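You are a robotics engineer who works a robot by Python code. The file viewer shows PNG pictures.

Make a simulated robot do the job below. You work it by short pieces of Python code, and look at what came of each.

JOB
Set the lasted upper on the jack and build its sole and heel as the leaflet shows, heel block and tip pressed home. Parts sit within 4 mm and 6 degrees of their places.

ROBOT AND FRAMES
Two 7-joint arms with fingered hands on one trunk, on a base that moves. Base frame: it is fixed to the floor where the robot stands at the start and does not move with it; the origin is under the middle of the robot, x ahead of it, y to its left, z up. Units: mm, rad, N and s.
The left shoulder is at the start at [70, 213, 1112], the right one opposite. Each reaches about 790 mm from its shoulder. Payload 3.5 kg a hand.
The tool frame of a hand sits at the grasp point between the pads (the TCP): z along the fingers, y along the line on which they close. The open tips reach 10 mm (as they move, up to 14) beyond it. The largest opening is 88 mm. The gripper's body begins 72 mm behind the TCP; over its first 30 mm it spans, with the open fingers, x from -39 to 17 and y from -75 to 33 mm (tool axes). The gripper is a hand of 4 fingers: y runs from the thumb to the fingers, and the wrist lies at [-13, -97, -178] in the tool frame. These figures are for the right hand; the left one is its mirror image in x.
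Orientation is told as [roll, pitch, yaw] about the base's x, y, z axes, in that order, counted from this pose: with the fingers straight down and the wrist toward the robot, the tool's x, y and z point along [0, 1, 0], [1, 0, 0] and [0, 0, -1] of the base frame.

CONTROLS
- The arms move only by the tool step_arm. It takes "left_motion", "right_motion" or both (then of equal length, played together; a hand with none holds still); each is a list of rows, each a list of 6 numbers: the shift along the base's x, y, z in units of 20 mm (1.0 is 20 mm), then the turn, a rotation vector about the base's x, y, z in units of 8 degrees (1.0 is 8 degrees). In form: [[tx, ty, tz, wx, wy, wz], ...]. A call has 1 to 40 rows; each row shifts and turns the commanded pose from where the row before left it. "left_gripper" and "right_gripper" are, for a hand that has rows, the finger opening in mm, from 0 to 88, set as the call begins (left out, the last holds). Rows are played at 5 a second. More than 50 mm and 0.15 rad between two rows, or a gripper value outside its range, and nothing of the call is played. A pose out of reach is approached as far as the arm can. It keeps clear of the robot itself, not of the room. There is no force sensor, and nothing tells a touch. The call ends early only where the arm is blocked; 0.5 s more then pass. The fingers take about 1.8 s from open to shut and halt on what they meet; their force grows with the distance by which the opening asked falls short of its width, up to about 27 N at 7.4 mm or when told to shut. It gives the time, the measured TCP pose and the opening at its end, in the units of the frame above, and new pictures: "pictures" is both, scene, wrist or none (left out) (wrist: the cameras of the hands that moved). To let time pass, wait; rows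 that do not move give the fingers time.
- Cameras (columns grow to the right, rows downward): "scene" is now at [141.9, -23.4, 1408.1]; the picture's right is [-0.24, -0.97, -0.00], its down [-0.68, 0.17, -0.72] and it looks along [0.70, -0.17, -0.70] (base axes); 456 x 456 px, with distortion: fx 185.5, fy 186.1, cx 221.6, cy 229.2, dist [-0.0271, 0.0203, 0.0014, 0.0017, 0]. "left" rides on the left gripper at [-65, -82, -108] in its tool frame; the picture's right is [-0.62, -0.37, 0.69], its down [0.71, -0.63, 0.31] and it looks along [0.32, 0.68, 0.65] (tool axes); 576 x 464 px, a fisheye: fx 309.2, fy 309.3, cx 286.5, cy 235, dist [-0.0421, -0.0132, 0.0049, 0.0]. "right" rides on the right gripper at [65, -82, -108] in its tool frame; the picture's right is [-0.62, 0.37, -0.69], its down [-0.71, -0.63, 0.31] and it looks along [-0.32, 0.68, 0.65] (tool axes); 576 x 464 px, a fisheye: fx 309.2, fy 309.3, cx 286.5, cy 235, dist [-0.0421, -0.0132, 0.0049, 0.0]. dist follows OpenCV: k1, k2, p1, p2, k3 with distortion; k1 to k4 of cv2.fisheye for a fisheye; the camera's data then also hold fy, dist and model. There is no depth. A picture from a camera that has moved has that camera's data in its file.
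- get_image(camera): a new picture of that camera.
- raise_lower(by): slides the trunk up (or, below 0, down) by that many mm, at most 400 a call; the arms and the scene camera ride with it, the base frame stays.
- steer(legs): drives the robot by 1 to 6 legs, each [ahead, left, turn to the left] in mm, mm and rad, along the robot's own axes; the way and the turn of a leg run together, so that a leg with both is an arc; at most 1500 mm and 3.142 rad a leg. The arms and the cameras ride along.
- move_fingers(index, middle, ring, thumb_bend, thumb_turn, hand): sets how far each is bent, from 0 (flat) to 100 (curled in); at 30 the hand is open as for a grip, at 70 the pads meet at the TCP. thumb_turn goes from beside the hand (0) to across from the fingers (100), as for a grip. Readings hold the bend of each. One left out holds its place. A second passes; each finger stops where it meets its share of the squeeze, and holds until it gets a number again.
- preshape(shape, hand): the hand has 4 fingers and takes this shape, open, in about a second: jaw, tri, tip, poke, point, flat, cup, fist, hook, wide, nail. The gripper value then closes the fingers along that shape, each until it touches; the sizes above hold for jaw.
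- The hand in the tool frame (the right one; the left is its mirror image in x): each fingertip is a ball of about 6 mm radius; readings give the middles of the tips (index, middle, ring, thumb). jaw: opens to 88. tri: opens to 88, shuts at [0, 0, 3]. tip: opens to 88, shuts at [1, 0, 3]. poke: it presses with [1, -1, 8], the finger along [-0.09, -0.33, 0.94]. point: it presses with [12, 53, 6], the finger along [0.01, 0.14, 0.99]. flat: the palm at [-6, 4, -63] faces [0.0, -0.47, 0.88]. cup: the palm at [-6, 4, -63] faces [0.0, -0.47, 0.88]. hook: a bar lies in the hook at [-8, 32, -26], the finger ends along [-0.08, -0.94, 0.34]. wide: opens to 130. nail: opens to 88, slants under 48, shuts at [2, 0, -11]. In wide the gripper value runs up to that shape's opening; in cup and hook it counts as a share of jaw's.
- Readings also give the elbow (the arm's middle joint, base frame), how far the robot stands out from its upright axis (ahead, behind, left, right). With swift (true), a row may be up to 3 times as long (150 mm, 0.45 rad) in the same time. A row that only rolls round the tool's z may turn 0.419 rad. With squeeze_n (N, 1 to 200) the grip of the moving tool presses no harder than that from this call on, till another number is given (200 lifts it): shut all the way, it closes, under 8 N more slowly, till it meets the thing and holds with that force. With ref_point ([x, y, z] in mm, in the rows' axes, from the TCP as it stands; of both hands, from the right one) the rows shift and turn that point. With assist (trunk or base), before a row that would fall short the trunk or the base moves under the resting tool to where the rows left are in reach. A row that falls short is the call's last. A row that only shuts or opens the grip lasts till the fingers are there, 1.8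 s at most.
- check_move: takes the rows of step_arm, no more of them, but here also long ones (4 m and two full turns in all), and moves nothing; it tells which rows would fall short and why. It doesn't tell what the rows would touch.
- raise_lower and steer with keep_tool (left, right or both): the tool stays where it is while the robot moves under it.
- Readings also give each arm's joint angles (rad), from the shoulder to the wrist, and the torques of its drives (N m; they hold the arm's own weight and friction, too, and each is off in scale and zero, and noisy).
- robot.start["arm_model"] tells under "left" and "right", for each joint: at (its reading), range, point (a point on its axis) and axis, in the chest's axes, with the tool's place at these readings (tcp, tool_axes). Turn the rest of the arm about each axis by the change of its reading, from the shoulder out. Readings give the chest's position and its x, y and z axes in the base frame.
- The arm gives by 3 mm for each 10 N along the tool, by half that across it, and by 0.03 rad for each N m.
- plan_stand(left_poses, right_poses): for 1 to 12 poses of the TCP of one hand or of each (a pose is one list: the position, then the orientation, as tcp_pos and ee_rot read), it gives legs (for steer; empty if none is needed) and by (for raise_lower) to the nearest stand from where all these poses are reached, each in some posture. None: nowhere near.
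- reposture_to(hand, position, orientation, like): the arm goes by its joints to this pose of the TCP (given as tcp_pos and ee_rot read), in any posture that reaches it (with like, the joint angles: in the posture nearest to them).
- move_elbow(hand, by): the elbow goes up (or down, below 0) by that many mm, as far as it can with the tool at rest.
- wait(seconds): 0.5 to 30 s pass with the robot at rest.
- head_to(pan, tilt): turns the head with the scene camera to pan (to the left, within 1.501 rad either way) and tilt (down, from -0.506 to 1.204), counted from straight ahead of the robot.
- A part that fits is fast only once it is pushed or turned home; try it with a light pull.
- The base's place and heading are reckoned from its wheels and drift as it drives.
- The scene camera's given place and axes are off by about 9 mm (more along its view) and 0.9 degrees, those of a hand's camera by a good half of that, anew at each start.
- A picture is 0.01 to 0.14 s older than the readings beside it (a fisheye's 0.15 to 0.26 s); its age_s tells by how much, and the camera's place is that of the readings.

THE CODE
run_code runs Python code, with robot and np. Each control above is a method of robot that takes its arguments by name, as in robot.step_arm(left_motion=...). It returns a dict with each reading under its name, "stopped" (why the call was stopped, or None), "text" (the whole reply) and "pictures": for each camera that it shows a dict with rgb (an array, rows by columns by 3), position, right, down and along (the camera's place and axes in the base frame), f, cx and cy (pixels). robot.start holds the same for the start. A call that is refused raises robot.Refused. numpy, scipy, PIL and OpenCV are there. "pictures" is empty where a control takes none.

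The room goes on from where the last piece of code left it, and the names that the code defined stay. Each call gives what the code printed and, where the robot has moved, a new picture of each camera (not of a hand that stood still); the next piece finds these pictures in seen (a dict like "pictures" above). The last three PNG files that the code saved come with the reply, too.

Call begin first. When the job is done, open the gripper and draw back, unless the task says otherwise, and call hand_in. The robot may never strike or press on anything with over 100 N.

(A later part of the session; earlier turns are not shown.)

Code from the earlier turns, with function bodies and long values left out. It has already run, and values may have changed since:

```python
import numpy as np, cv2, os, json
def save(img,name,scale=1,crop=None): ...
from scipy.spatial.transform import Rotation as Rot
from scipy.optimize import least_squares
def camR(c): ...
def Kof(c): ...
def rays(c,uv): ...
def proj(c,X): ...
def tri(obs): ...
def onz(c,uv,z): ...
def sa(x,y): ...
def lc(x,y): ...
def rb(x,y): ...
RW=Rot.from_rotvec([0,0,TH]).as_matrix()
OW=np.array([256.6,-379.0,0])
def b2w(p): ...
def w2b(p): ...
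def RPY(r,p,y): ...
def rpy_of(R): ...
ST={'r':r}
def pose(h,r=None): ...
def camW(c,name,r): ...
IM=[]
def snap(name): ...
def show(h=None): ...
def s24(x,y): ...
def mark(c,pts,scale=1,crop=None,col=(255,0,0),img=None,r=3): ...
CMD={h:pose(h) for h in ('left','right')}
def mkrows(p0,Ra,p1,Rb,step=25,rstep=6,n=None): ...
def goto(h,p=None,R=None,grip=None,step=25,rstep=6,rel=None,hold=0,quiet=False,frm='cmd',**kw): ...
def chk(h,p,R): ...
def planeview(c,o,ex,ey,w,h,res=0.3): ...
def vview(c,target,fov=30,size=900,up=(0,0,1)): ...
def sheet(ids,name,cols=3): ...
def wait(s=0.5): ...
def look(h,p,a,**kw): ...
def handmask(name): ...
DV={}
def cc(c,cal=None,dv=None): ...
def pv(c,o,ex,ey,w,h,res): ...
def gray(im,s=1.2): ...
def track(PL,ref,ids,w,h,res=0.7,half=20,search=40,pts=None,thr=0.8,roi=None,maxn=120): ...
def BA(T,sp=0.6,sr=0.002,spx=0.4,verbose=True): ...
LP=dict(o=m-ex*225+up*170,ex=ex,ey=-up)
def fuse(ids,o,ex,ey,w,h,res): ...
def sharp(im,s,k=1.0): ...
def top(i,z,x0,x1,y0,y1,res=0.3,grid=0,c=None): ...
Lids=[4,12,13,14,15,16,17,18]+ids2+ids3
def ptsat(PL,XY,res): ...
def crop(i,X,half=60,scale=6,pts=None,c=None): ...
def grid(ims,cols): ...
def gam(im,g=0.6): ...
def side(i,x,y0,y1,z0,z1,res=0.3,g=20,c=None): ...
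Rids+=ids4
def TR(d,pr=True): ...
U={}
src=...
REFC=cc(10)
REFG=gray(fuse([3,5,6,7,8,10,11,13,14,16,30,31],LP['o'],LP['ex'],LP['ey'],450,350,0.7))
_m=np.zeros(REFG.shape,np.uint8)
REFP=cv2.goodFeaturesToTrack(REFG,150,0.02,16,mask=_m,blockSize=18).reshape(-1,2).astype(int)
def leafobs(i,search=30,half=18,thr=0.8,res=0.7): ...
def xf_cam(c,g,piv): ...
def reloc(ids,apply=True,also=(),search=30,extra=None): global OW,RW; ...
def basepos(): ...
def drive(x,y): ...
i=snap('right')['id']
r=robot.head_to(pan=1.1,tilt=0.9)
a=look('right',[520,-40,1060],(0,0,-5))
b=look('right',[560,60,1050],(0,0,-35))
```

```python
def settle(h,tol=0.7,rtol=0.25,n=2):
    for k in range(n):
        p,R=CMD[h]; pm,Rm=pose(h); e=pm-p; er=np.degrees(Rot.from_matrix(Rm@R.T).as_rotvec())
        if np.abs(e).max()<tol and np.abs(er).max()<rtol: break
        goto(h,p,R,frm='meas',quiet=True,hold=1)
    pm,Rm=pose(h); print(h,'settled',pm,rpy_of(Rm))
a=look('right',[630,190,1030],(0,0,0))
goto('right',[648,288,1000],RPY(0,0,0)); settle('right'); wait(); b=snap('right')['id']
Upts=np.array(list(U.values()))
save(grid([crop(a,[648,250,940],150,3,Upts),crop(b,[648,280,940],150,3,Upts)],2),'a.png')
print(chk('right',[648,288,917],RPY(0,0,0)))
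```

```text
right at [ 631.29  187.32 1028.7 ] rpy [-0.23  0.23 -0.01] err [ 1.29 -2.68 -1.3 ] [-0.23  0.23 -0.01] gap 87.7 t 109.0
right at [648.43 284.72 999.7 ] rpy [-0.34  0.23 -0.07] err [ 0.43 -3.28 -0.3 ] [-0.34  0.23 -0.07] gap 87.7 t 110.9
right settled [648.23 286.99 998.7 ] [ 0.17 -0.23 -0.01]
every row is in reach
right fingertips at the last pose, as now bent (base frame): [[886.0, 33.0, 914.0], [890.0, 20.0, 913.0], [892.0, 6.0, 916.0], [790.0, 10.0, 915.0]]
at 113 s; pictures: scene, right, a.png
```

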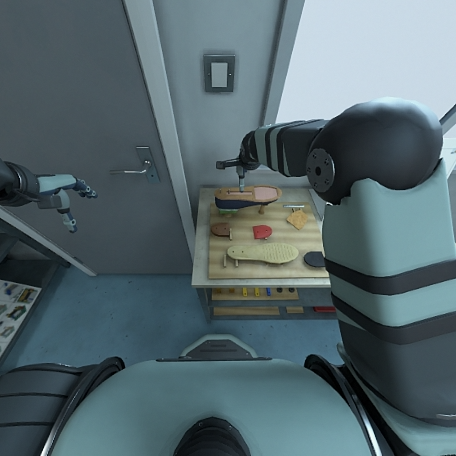

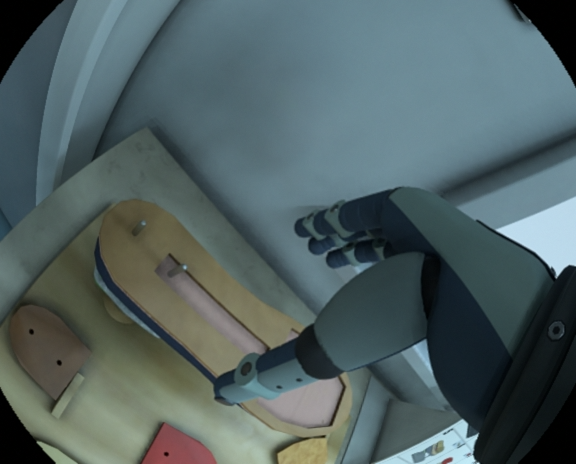

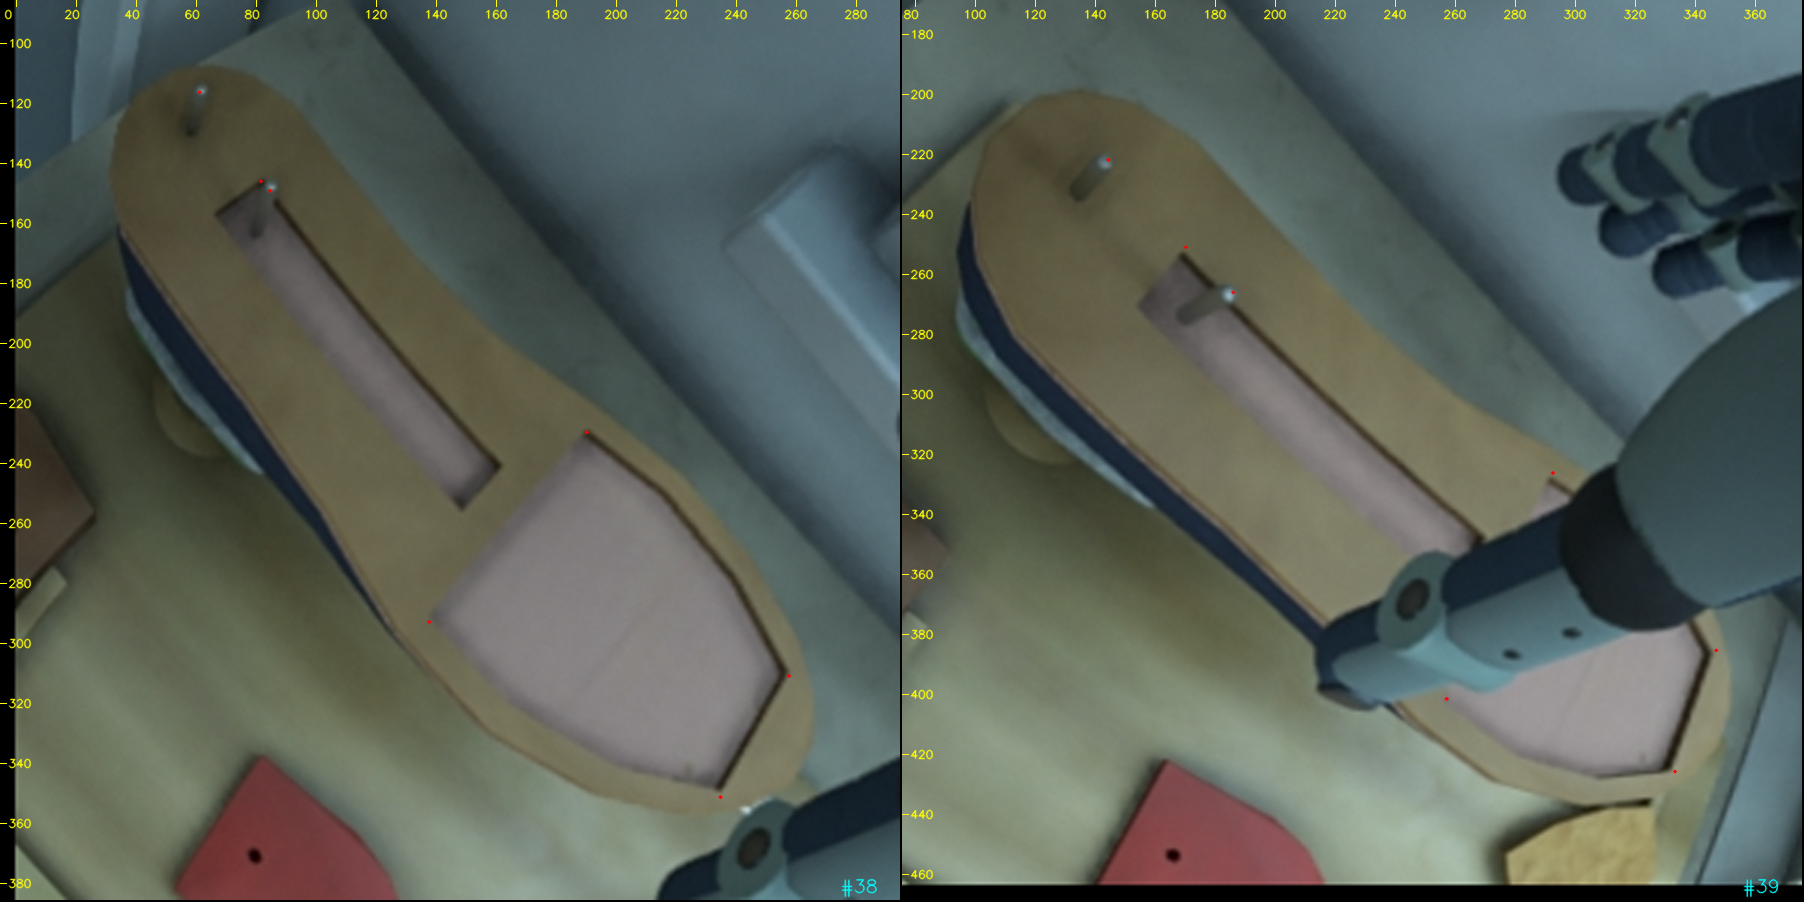

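```python
CAMT={}
for n,i in (('left',18),('right',10)):
    L_=[(IM[j]['R'].T@(cc(j,None,np.zeros(6))['position']-IM[j]['tcp']),IM[j]['R'].T@camR(cc(j,None,np.zeros(6)))) for j in (Lids if n=='left' else Rids)]
    CAMT[n]=(np.mean([a for a,b in L_],0),Rot.from_matrix([b for a,b in L_]).mean().as_matrix())
    print(n,CAMT[n][0],np.std([a for a,b in L_],0))
def toolcam(n,c=None):
    d=dict(IM[18 if n=='left' else 10] if c is None else c); d['position']=CAMT[n][0]; d['right'],d['down'],d['along']=CAMT[n][1].T; return d
def viewpose(h,cam,target,px,nom,twist=0):
    dt=rays(toolcam(h),px)[0]; Rn=RPY(*nom); a=Rn@dt; b=np.array(target,float)-cam; b/=np.linalg.norm(b)
    ax=np.cross(a,b); R=Rot.from_rotvec(ax/np.linalg.norm(ax)*np.arccos(a@b)).as_matrix()@Rn
    R=Rot.from_rotvec(b*np.radians(twist)).as_matrix()@R
    return np.array(cam,float)-R@CAMT[h][0],R
goto('right',[648,288,917],step=15); settle('right'); wait(); g0=snap('right')['id']
for cam in ([520,560,980],[480,520,960]):
  for px in ((440,220),(400,120),(350,100)):
    p,R=viewpose('left',cam,[648,320,900],px,(0,-20,-30)); print(cam,px,p,rpy_of(R),chk('left',p,R)[:150])
```

```text
left [ -60.78  -85.05 -106.91] [0.79 0.82 0.95]
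right [  65.46  -79.26 -103.42] [1.01 1.09 0.71]
right at [648.37 286.66 914.7 ] rpy [ 0.06 -0.11 -0.13] err [ 0.37 -1.34 -2.3 ] [ 0.06 -0.11 -0.13] gap 87.7 t 114.3
right settled [648.85 287.59 917.2 ] [ 0.17 -0.11 -0.01]
[520, 560, 980] (440, 220) [643.28 481.36 948.74] [-21.41 -42.9  -39.43] every row is in reach
left fingertips at the last pose, as now bent (base frame): [[830.0, 186.0, 982.0], [840.0, 195.0, 979.0], [848.0, 206.0, 977.0]
[520, 560, 980] (400, 120) [641.99 503.69 914.38] [ -9.2  -26.31 -43.39] every row is in reach
left fingertips at the last pose, as now bent (base frame): [[830.0, 201.0, 936.0], [839.0, 211.0, 933.0], [847.0, 223.0, 934.0]
[520, 560, 980] (350, 100) [632.11 502.81 899.26] [ -6.51 -18.27 -49.58] every row is in reach
left fingertips at the last pose, as now bent (base frame): [[819.0, 193.0, 914.0], [829.0, 203.0, 912.0], [837.0, 214.0, 913.0]
[480, 520, 960] (440, 220) [618.25 465.19 944.5 ] [-14.38 -48.27 -34.18] every row is in reach
left fingertips at the last pose, as now bent (base frame): [[807.0, 169.0, 982.0], [816.0, 180.0, 979.0], [822.0, 193.0, 979.0]
[480, 520, 960] (400, 120) [616.12 487.69 907.21] [ -5.65 -30.88 -34.27] every row is in reach
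left fingertips at the last pose, as now bent (base frame): [[810.0, 188.0, 932.0], [817.0, 200.0, 930.0], [822.0, 213.0, 932.0]
[480, 520, 960] (350, 100) [607.52 484.8  890.29] [ -3.46 -22.37 -39.62] every row is in reach
left fingertips at the last pose, as now bent (base frame): [[802.0, 178.0, 908.0], [811.0, 190.0, 906.0], [817.0, 202.0, 908.0]
at 116 s; pictures: scene, right
```

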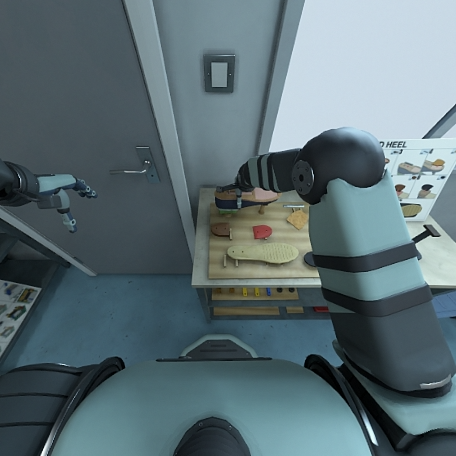

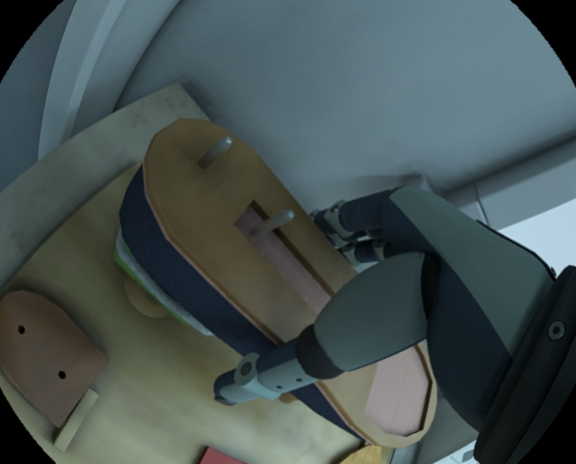

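```python
p,R=viewpose('left',[470,520,960],[648,320,900],(400,120),(0,-20,-30))
goto('left',[480,520,1000],R); goto('left',p,R); wait(); v0=snap('left')['id']
r=goto('right',grip=0,hold=8); wait(); g1=snap('right')['id']; v1=snap('left')['id']
print(r['right_bend'],r['right_fingertips']); show('right')
save(gam(grid([crop(v0,[648,290,930],130,3,Upts),crop(v1,[648,290,930],130,3,Upts),crop(g0,[648,320,930],130,3,Upts),crop(g1,[648,320,930],130,3,Upts)],2),0.8),'a.png')
```

```text
left at [ 479.61  518.57 1000.4 ] rpy [ -5.44 -31.51 -32.79] err [-0.39 -1.43  0.4 ] [-0.32 -0.02  0.07] gap 87.8 t 118.9
left at [607.59 489.05 908.1 ] rpy [ -5.33 -31.4  -32.79] err [ 0.12 -2.37 -0.49] [-0.17  0.02  0.13] gap 87.8 t 120.8
right at [648.53 289.79 916.3 ] rpy [0.06 0.29 0.16] err [ 0.53  1.79 -0.7 ] [0.06 0.29 0.16] gap 45.2 t 124.3
[49.0, 47.0, 45.0, 53.0, 99.0] [[5.0, 28.7, 3.3], [-9.1, 30.9, 2.9], [-23.1, 34.0, -0.3], [1.6, -30.3, 1.8]]
right p [648.53 289.79 916.3 ] rpy [0.06 0.29 0.16] gap 45.2 q [ 2.29 -0.22  0.17  1.46  0.14 -0.19  0.2 ] chest z 1108.2 t 124.8 stopped None
at 125 s; pictures: scene, right, left, a.png
```

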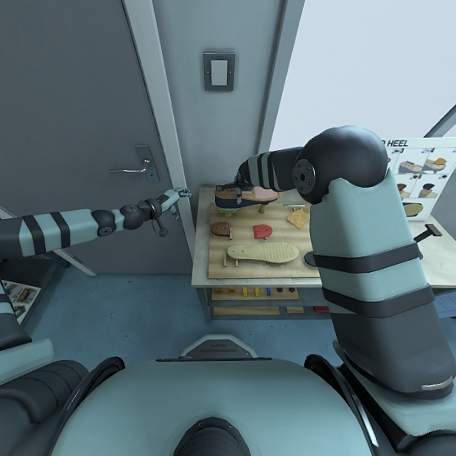

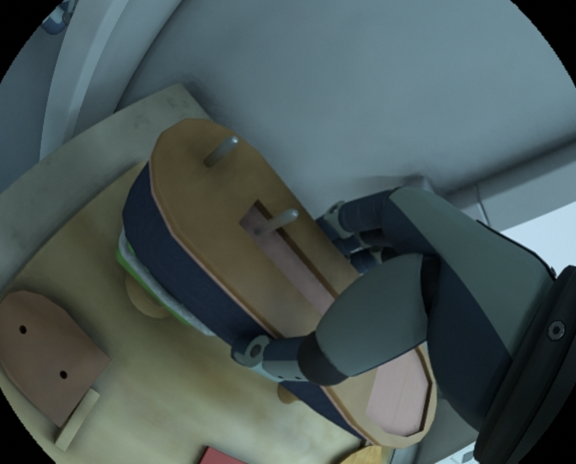

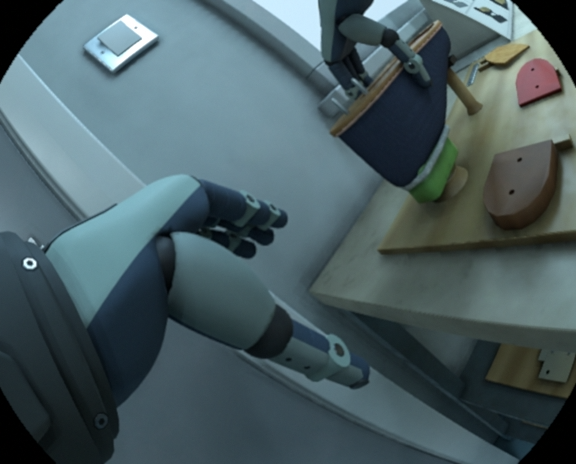

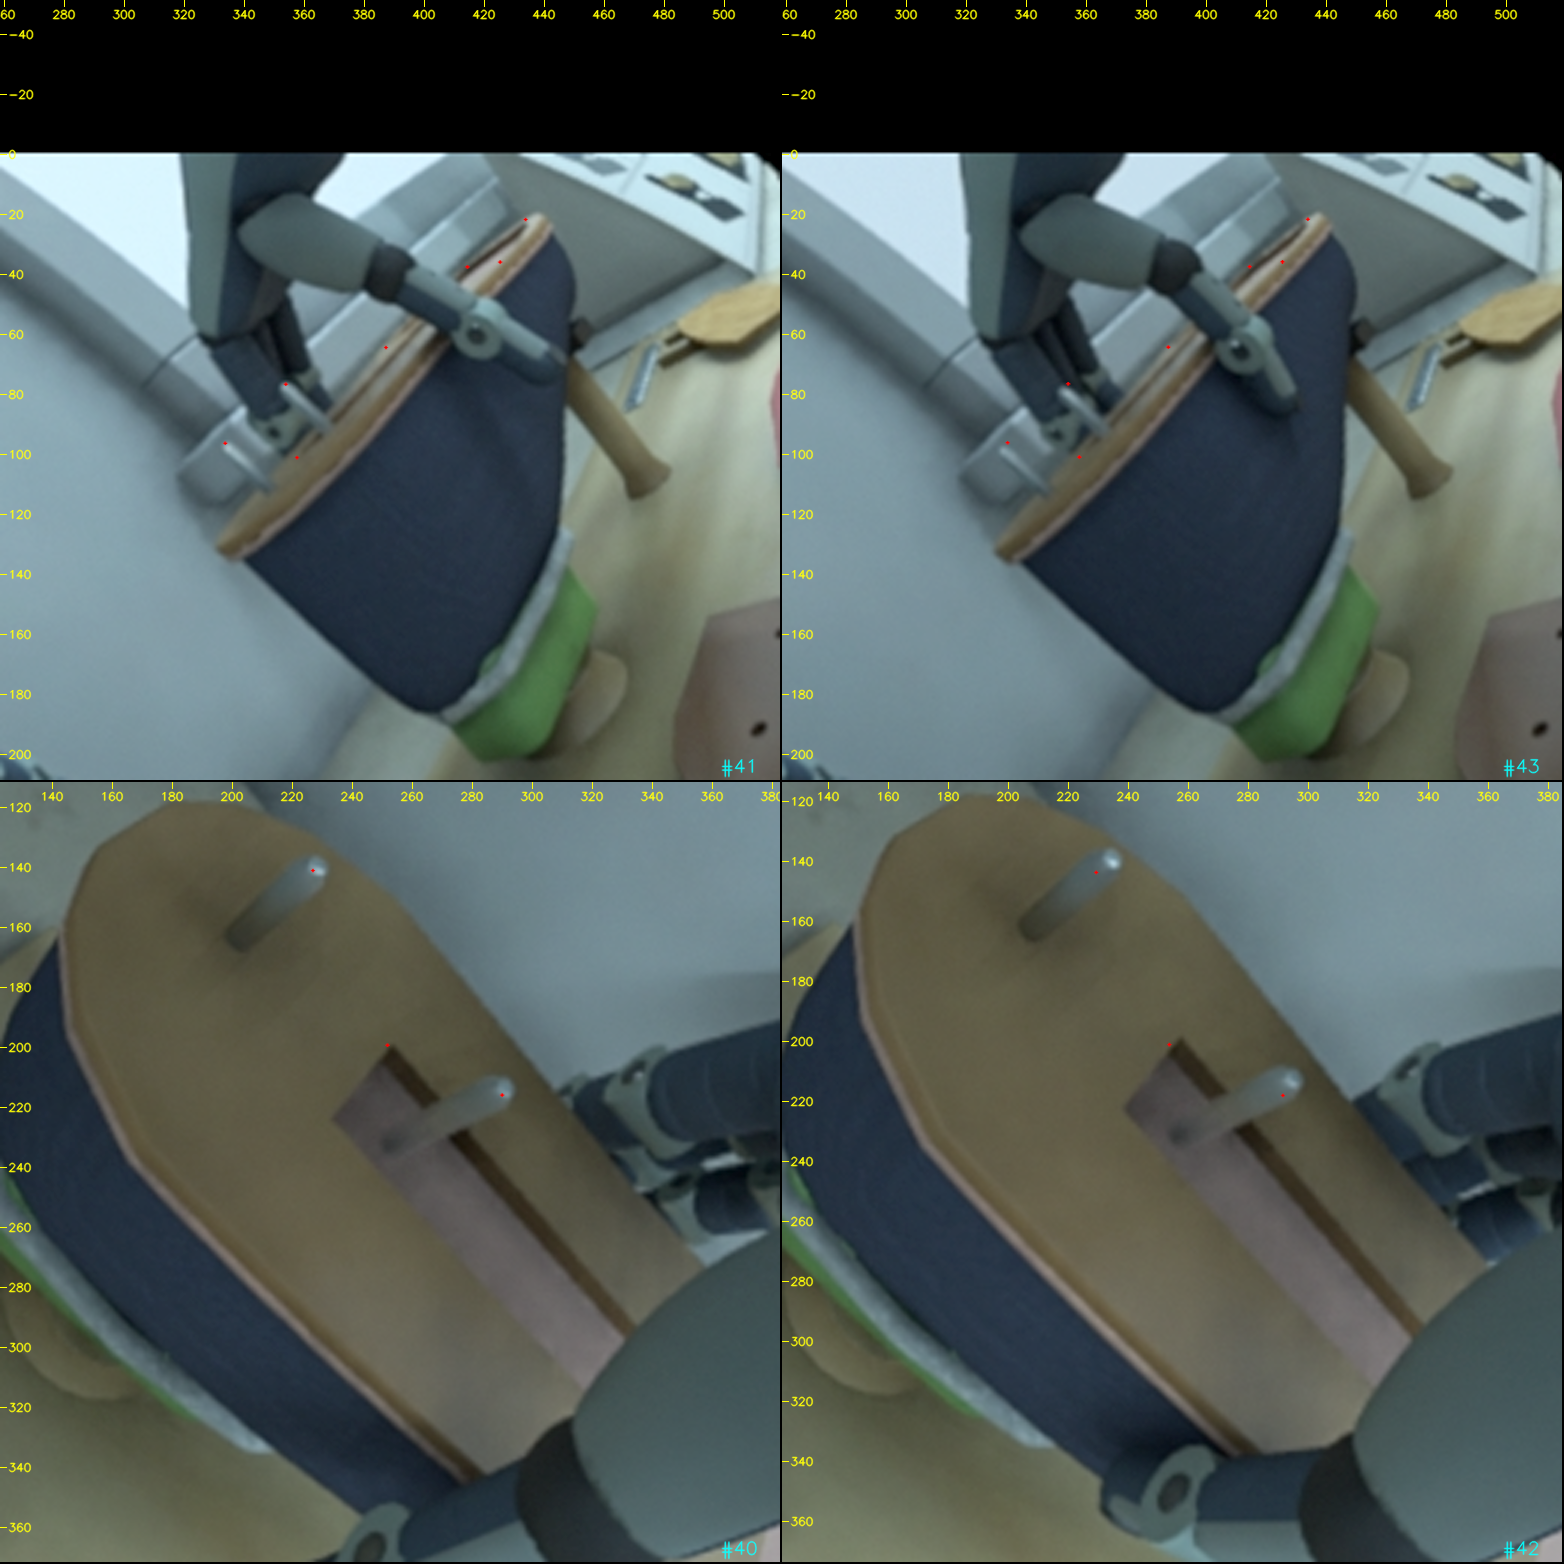

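```python
tq=lambda h='right': np.array(ST['r'][h+'_joint torques'])
print(tq())
goto('right',rel=[0,0,12],step=3); wait(); g2=snap('right')['id']; v2=snap('left')['id']; print(tq())
save(gam(grid([crop(v1,[648,290,900],130,3),crop(v2,[648,290,900],130,3),crop(g1,[648,320,930],130,3),crop(g2,[648,320,942],130,3)],2),0.8),'a.png')
```

```text
[11.59  2.57 -1.06 -3.43  0.19  0.37  0.02]
right at [649.21 289.05 928.5 ] rpy [0.23 0.46 0.16] err [ 1.21  1.05 -0.5 ] [0.23 0.46 0.16] gap 44.7 t 126.1
[14.26  3.26 -0.45 -5.13  0.07  1.21 -0.04]
at 127 s; pictures: scene, right, a.png
```

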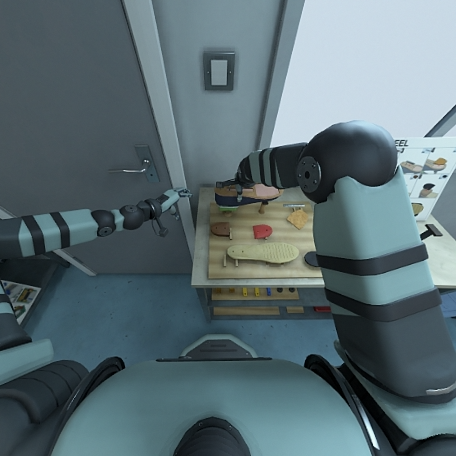

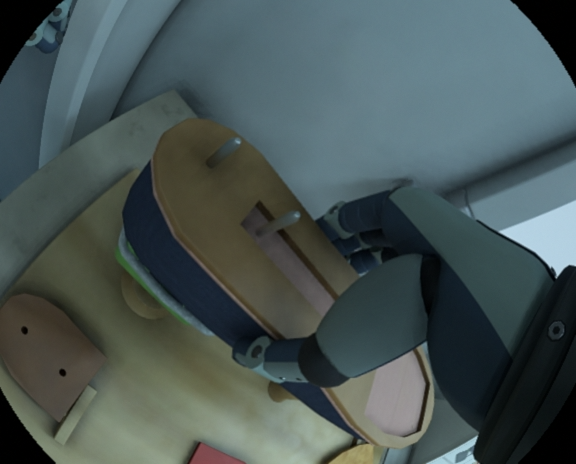

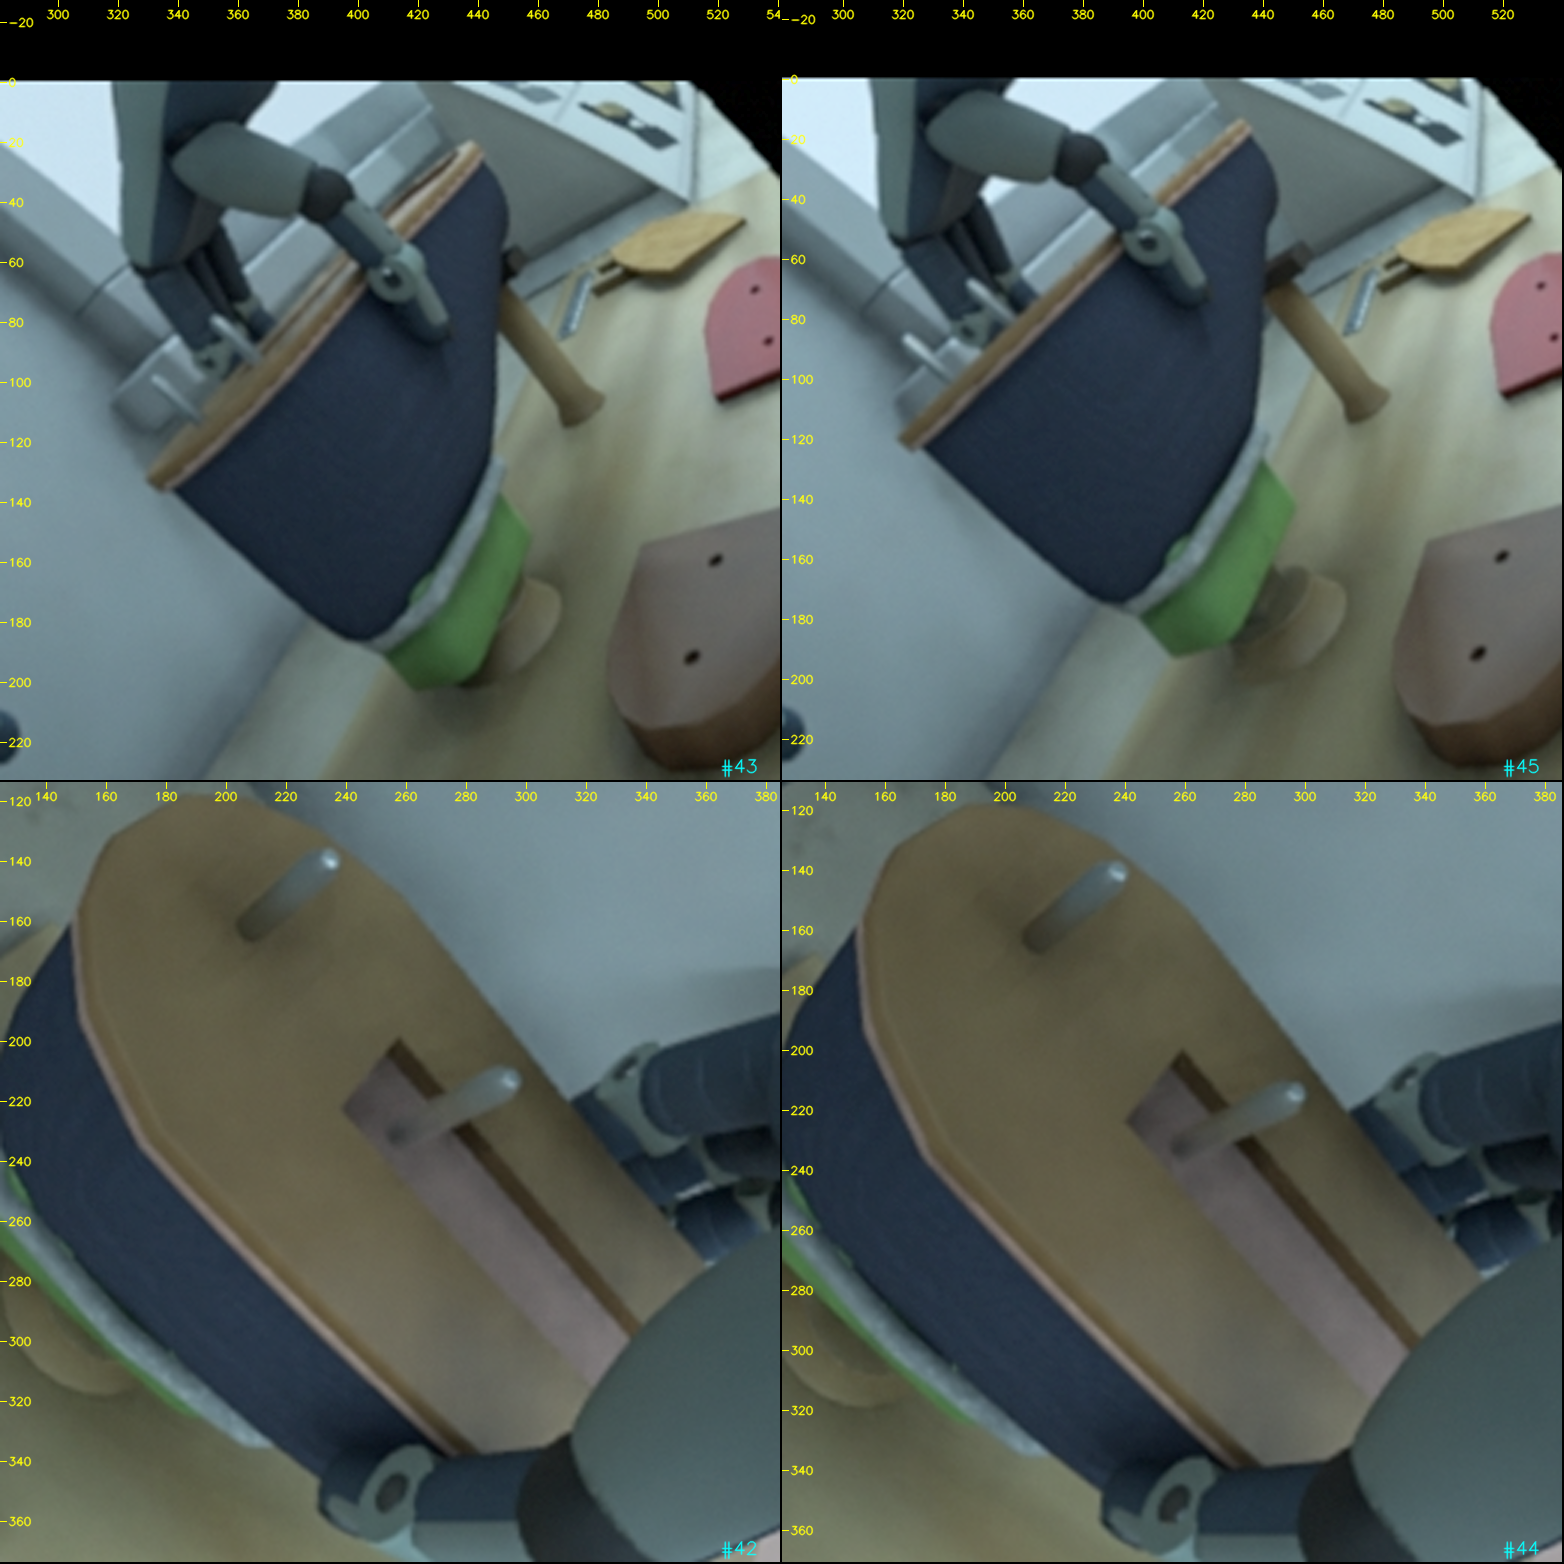

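```python
goto('right',rel=[0,0,28],step=4); wait(); g3=snap('right')['id']; v3=snap('left')['id']; print(tq())
goto('right',rel=[0,0,70],step=10); wait(); g4=snap('right')['id']; v4=snap('left')['id']; print(tq())
save(gam(grid([crop(v3,[648,290,900],130,3),crop(v4,[648,290,940],130,3),crop(g3,[648,320,970],130,3),crop(g4,[648,320,1040],130,3)],2),0.8),'a.png')
```

```text
right at [649.9  288.93 957.3 ] rpy [-0.    0.52  0.1 ] err [1.9  0.93 0.3 ] [-0.    0.52  0.1 ] gap 43.1 t 128.3
[13.89  3.32 -1.19 -5.55  0.26  1.33 -0.08]
right at [ 648.96  289.91 1025.9 ] rpy [-0.    0.52  0.1 ] err [ 0.96  1.91 -1.1 ] [-0.    0.52  0.1 ] gap 43.1 t 130.7
[13.79  3.23 -1.11 -6.1   0.25  1.33 -0.05]
at 131 s; pictures: scene, right, a.png
```

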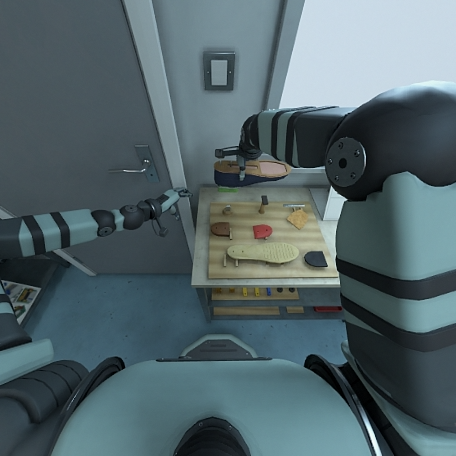

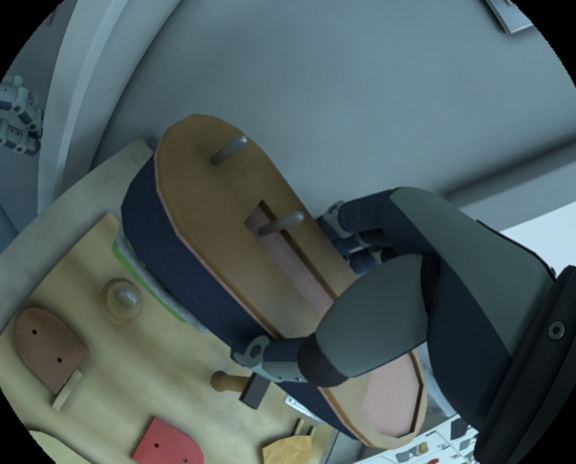

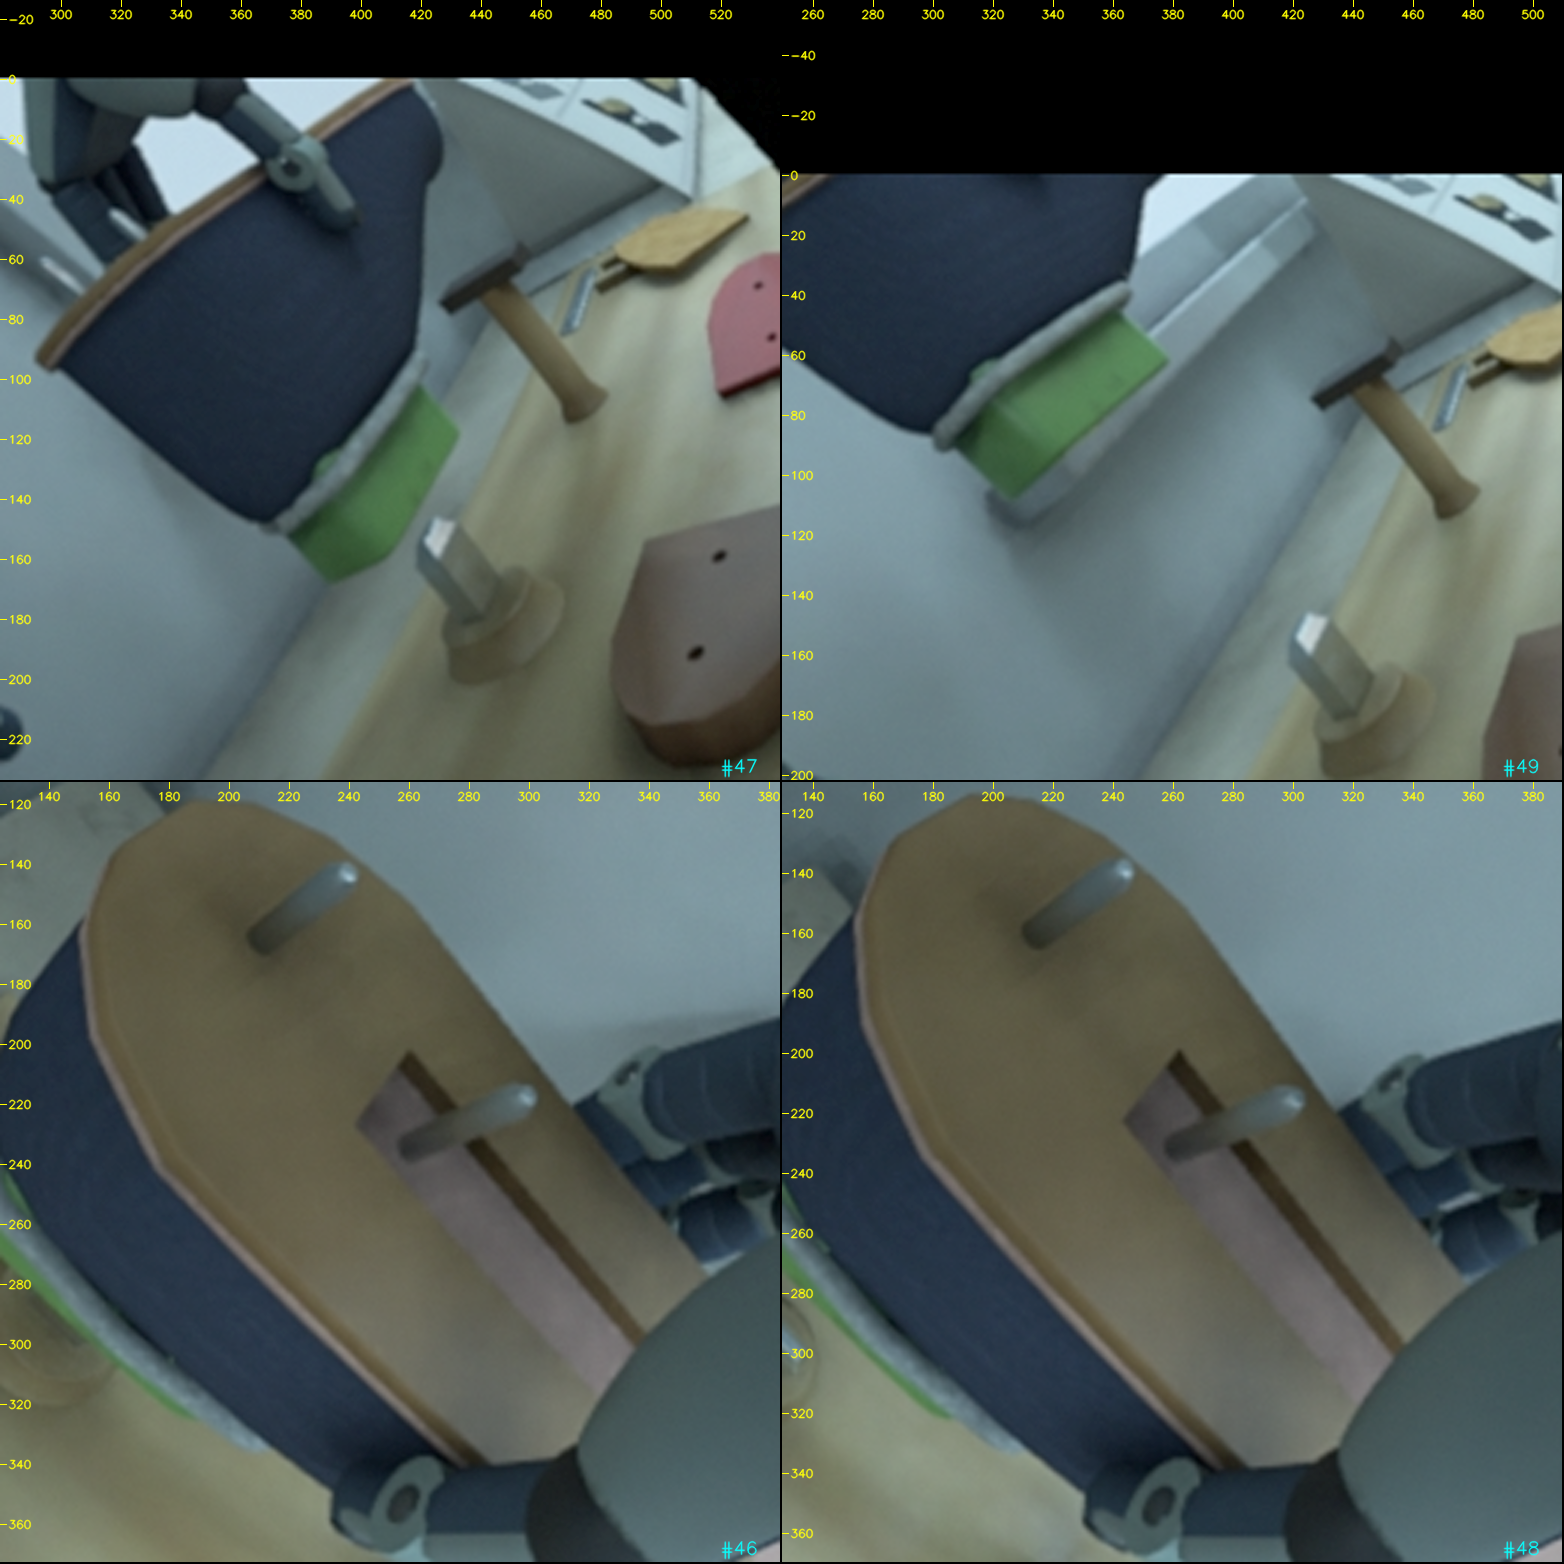

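```python
save(gam(grid([crop(g4,[648,323,866],25,10),crop(v4,[648,323,866],25,10),crop(v3,[648,323,866],25,10)],3),0.8),'a.png')
def full(i,box,scale,pts=None,g=0.8):
    c=cc(i); x0,y0,x1,y1=box
    im=gam(cv2.resize(c['rgb'][y0:y1,x0:x1],None,fx=scale,fy=scale,interpolation=cv2.INTER_CUBIC),g).copy()
    for u in range((x0//20+1)*20,x1,20):
        q=int((u-x0+.5)*scale); cv2.line(im,(q,0),(q,6),(255,255,0),1); cv2.putText(im,str(u),(q-12,18),0,0.38,(255,255,0),1,cv2.LINE_AA)
    for v in range((y0//20+1)*20,y1,20):
        q=int((v-y0+.5)*scale); cv2.line(im,(0,q),(6,q),(255,255,0),1); cv2.putText(im,str(v),(8,q+4),0,0.38,(255,255,0),1,cv2.LINE_AA)
    if pts is not None:
        for a,b in proj(c,np.asarray(pts,float).reshape(-1,3)):
            if abs(a)<2000 and abs(b)<2000: cv2.circle(im,(int(round(((a-x0+.5)*scale-.5)*16)),int(round(((b-y0+.5)*scale-.5)*16))),20,(255,0,0),-1,cv2.LINE_AA,4)
    cv2.putText(im,'#%s'%i,(im.shape[1]-60,im.shape[0]-8),0,0.6,(0,255,255),1,cv2.LINE_AA)
    return im
save(gam(grid([top(i,937,595,705,120,390,0.17,10) for i in (38,39)],1),0.8),'b.png')
```

```text
at 131 s; pictures: a.png, b.png
```

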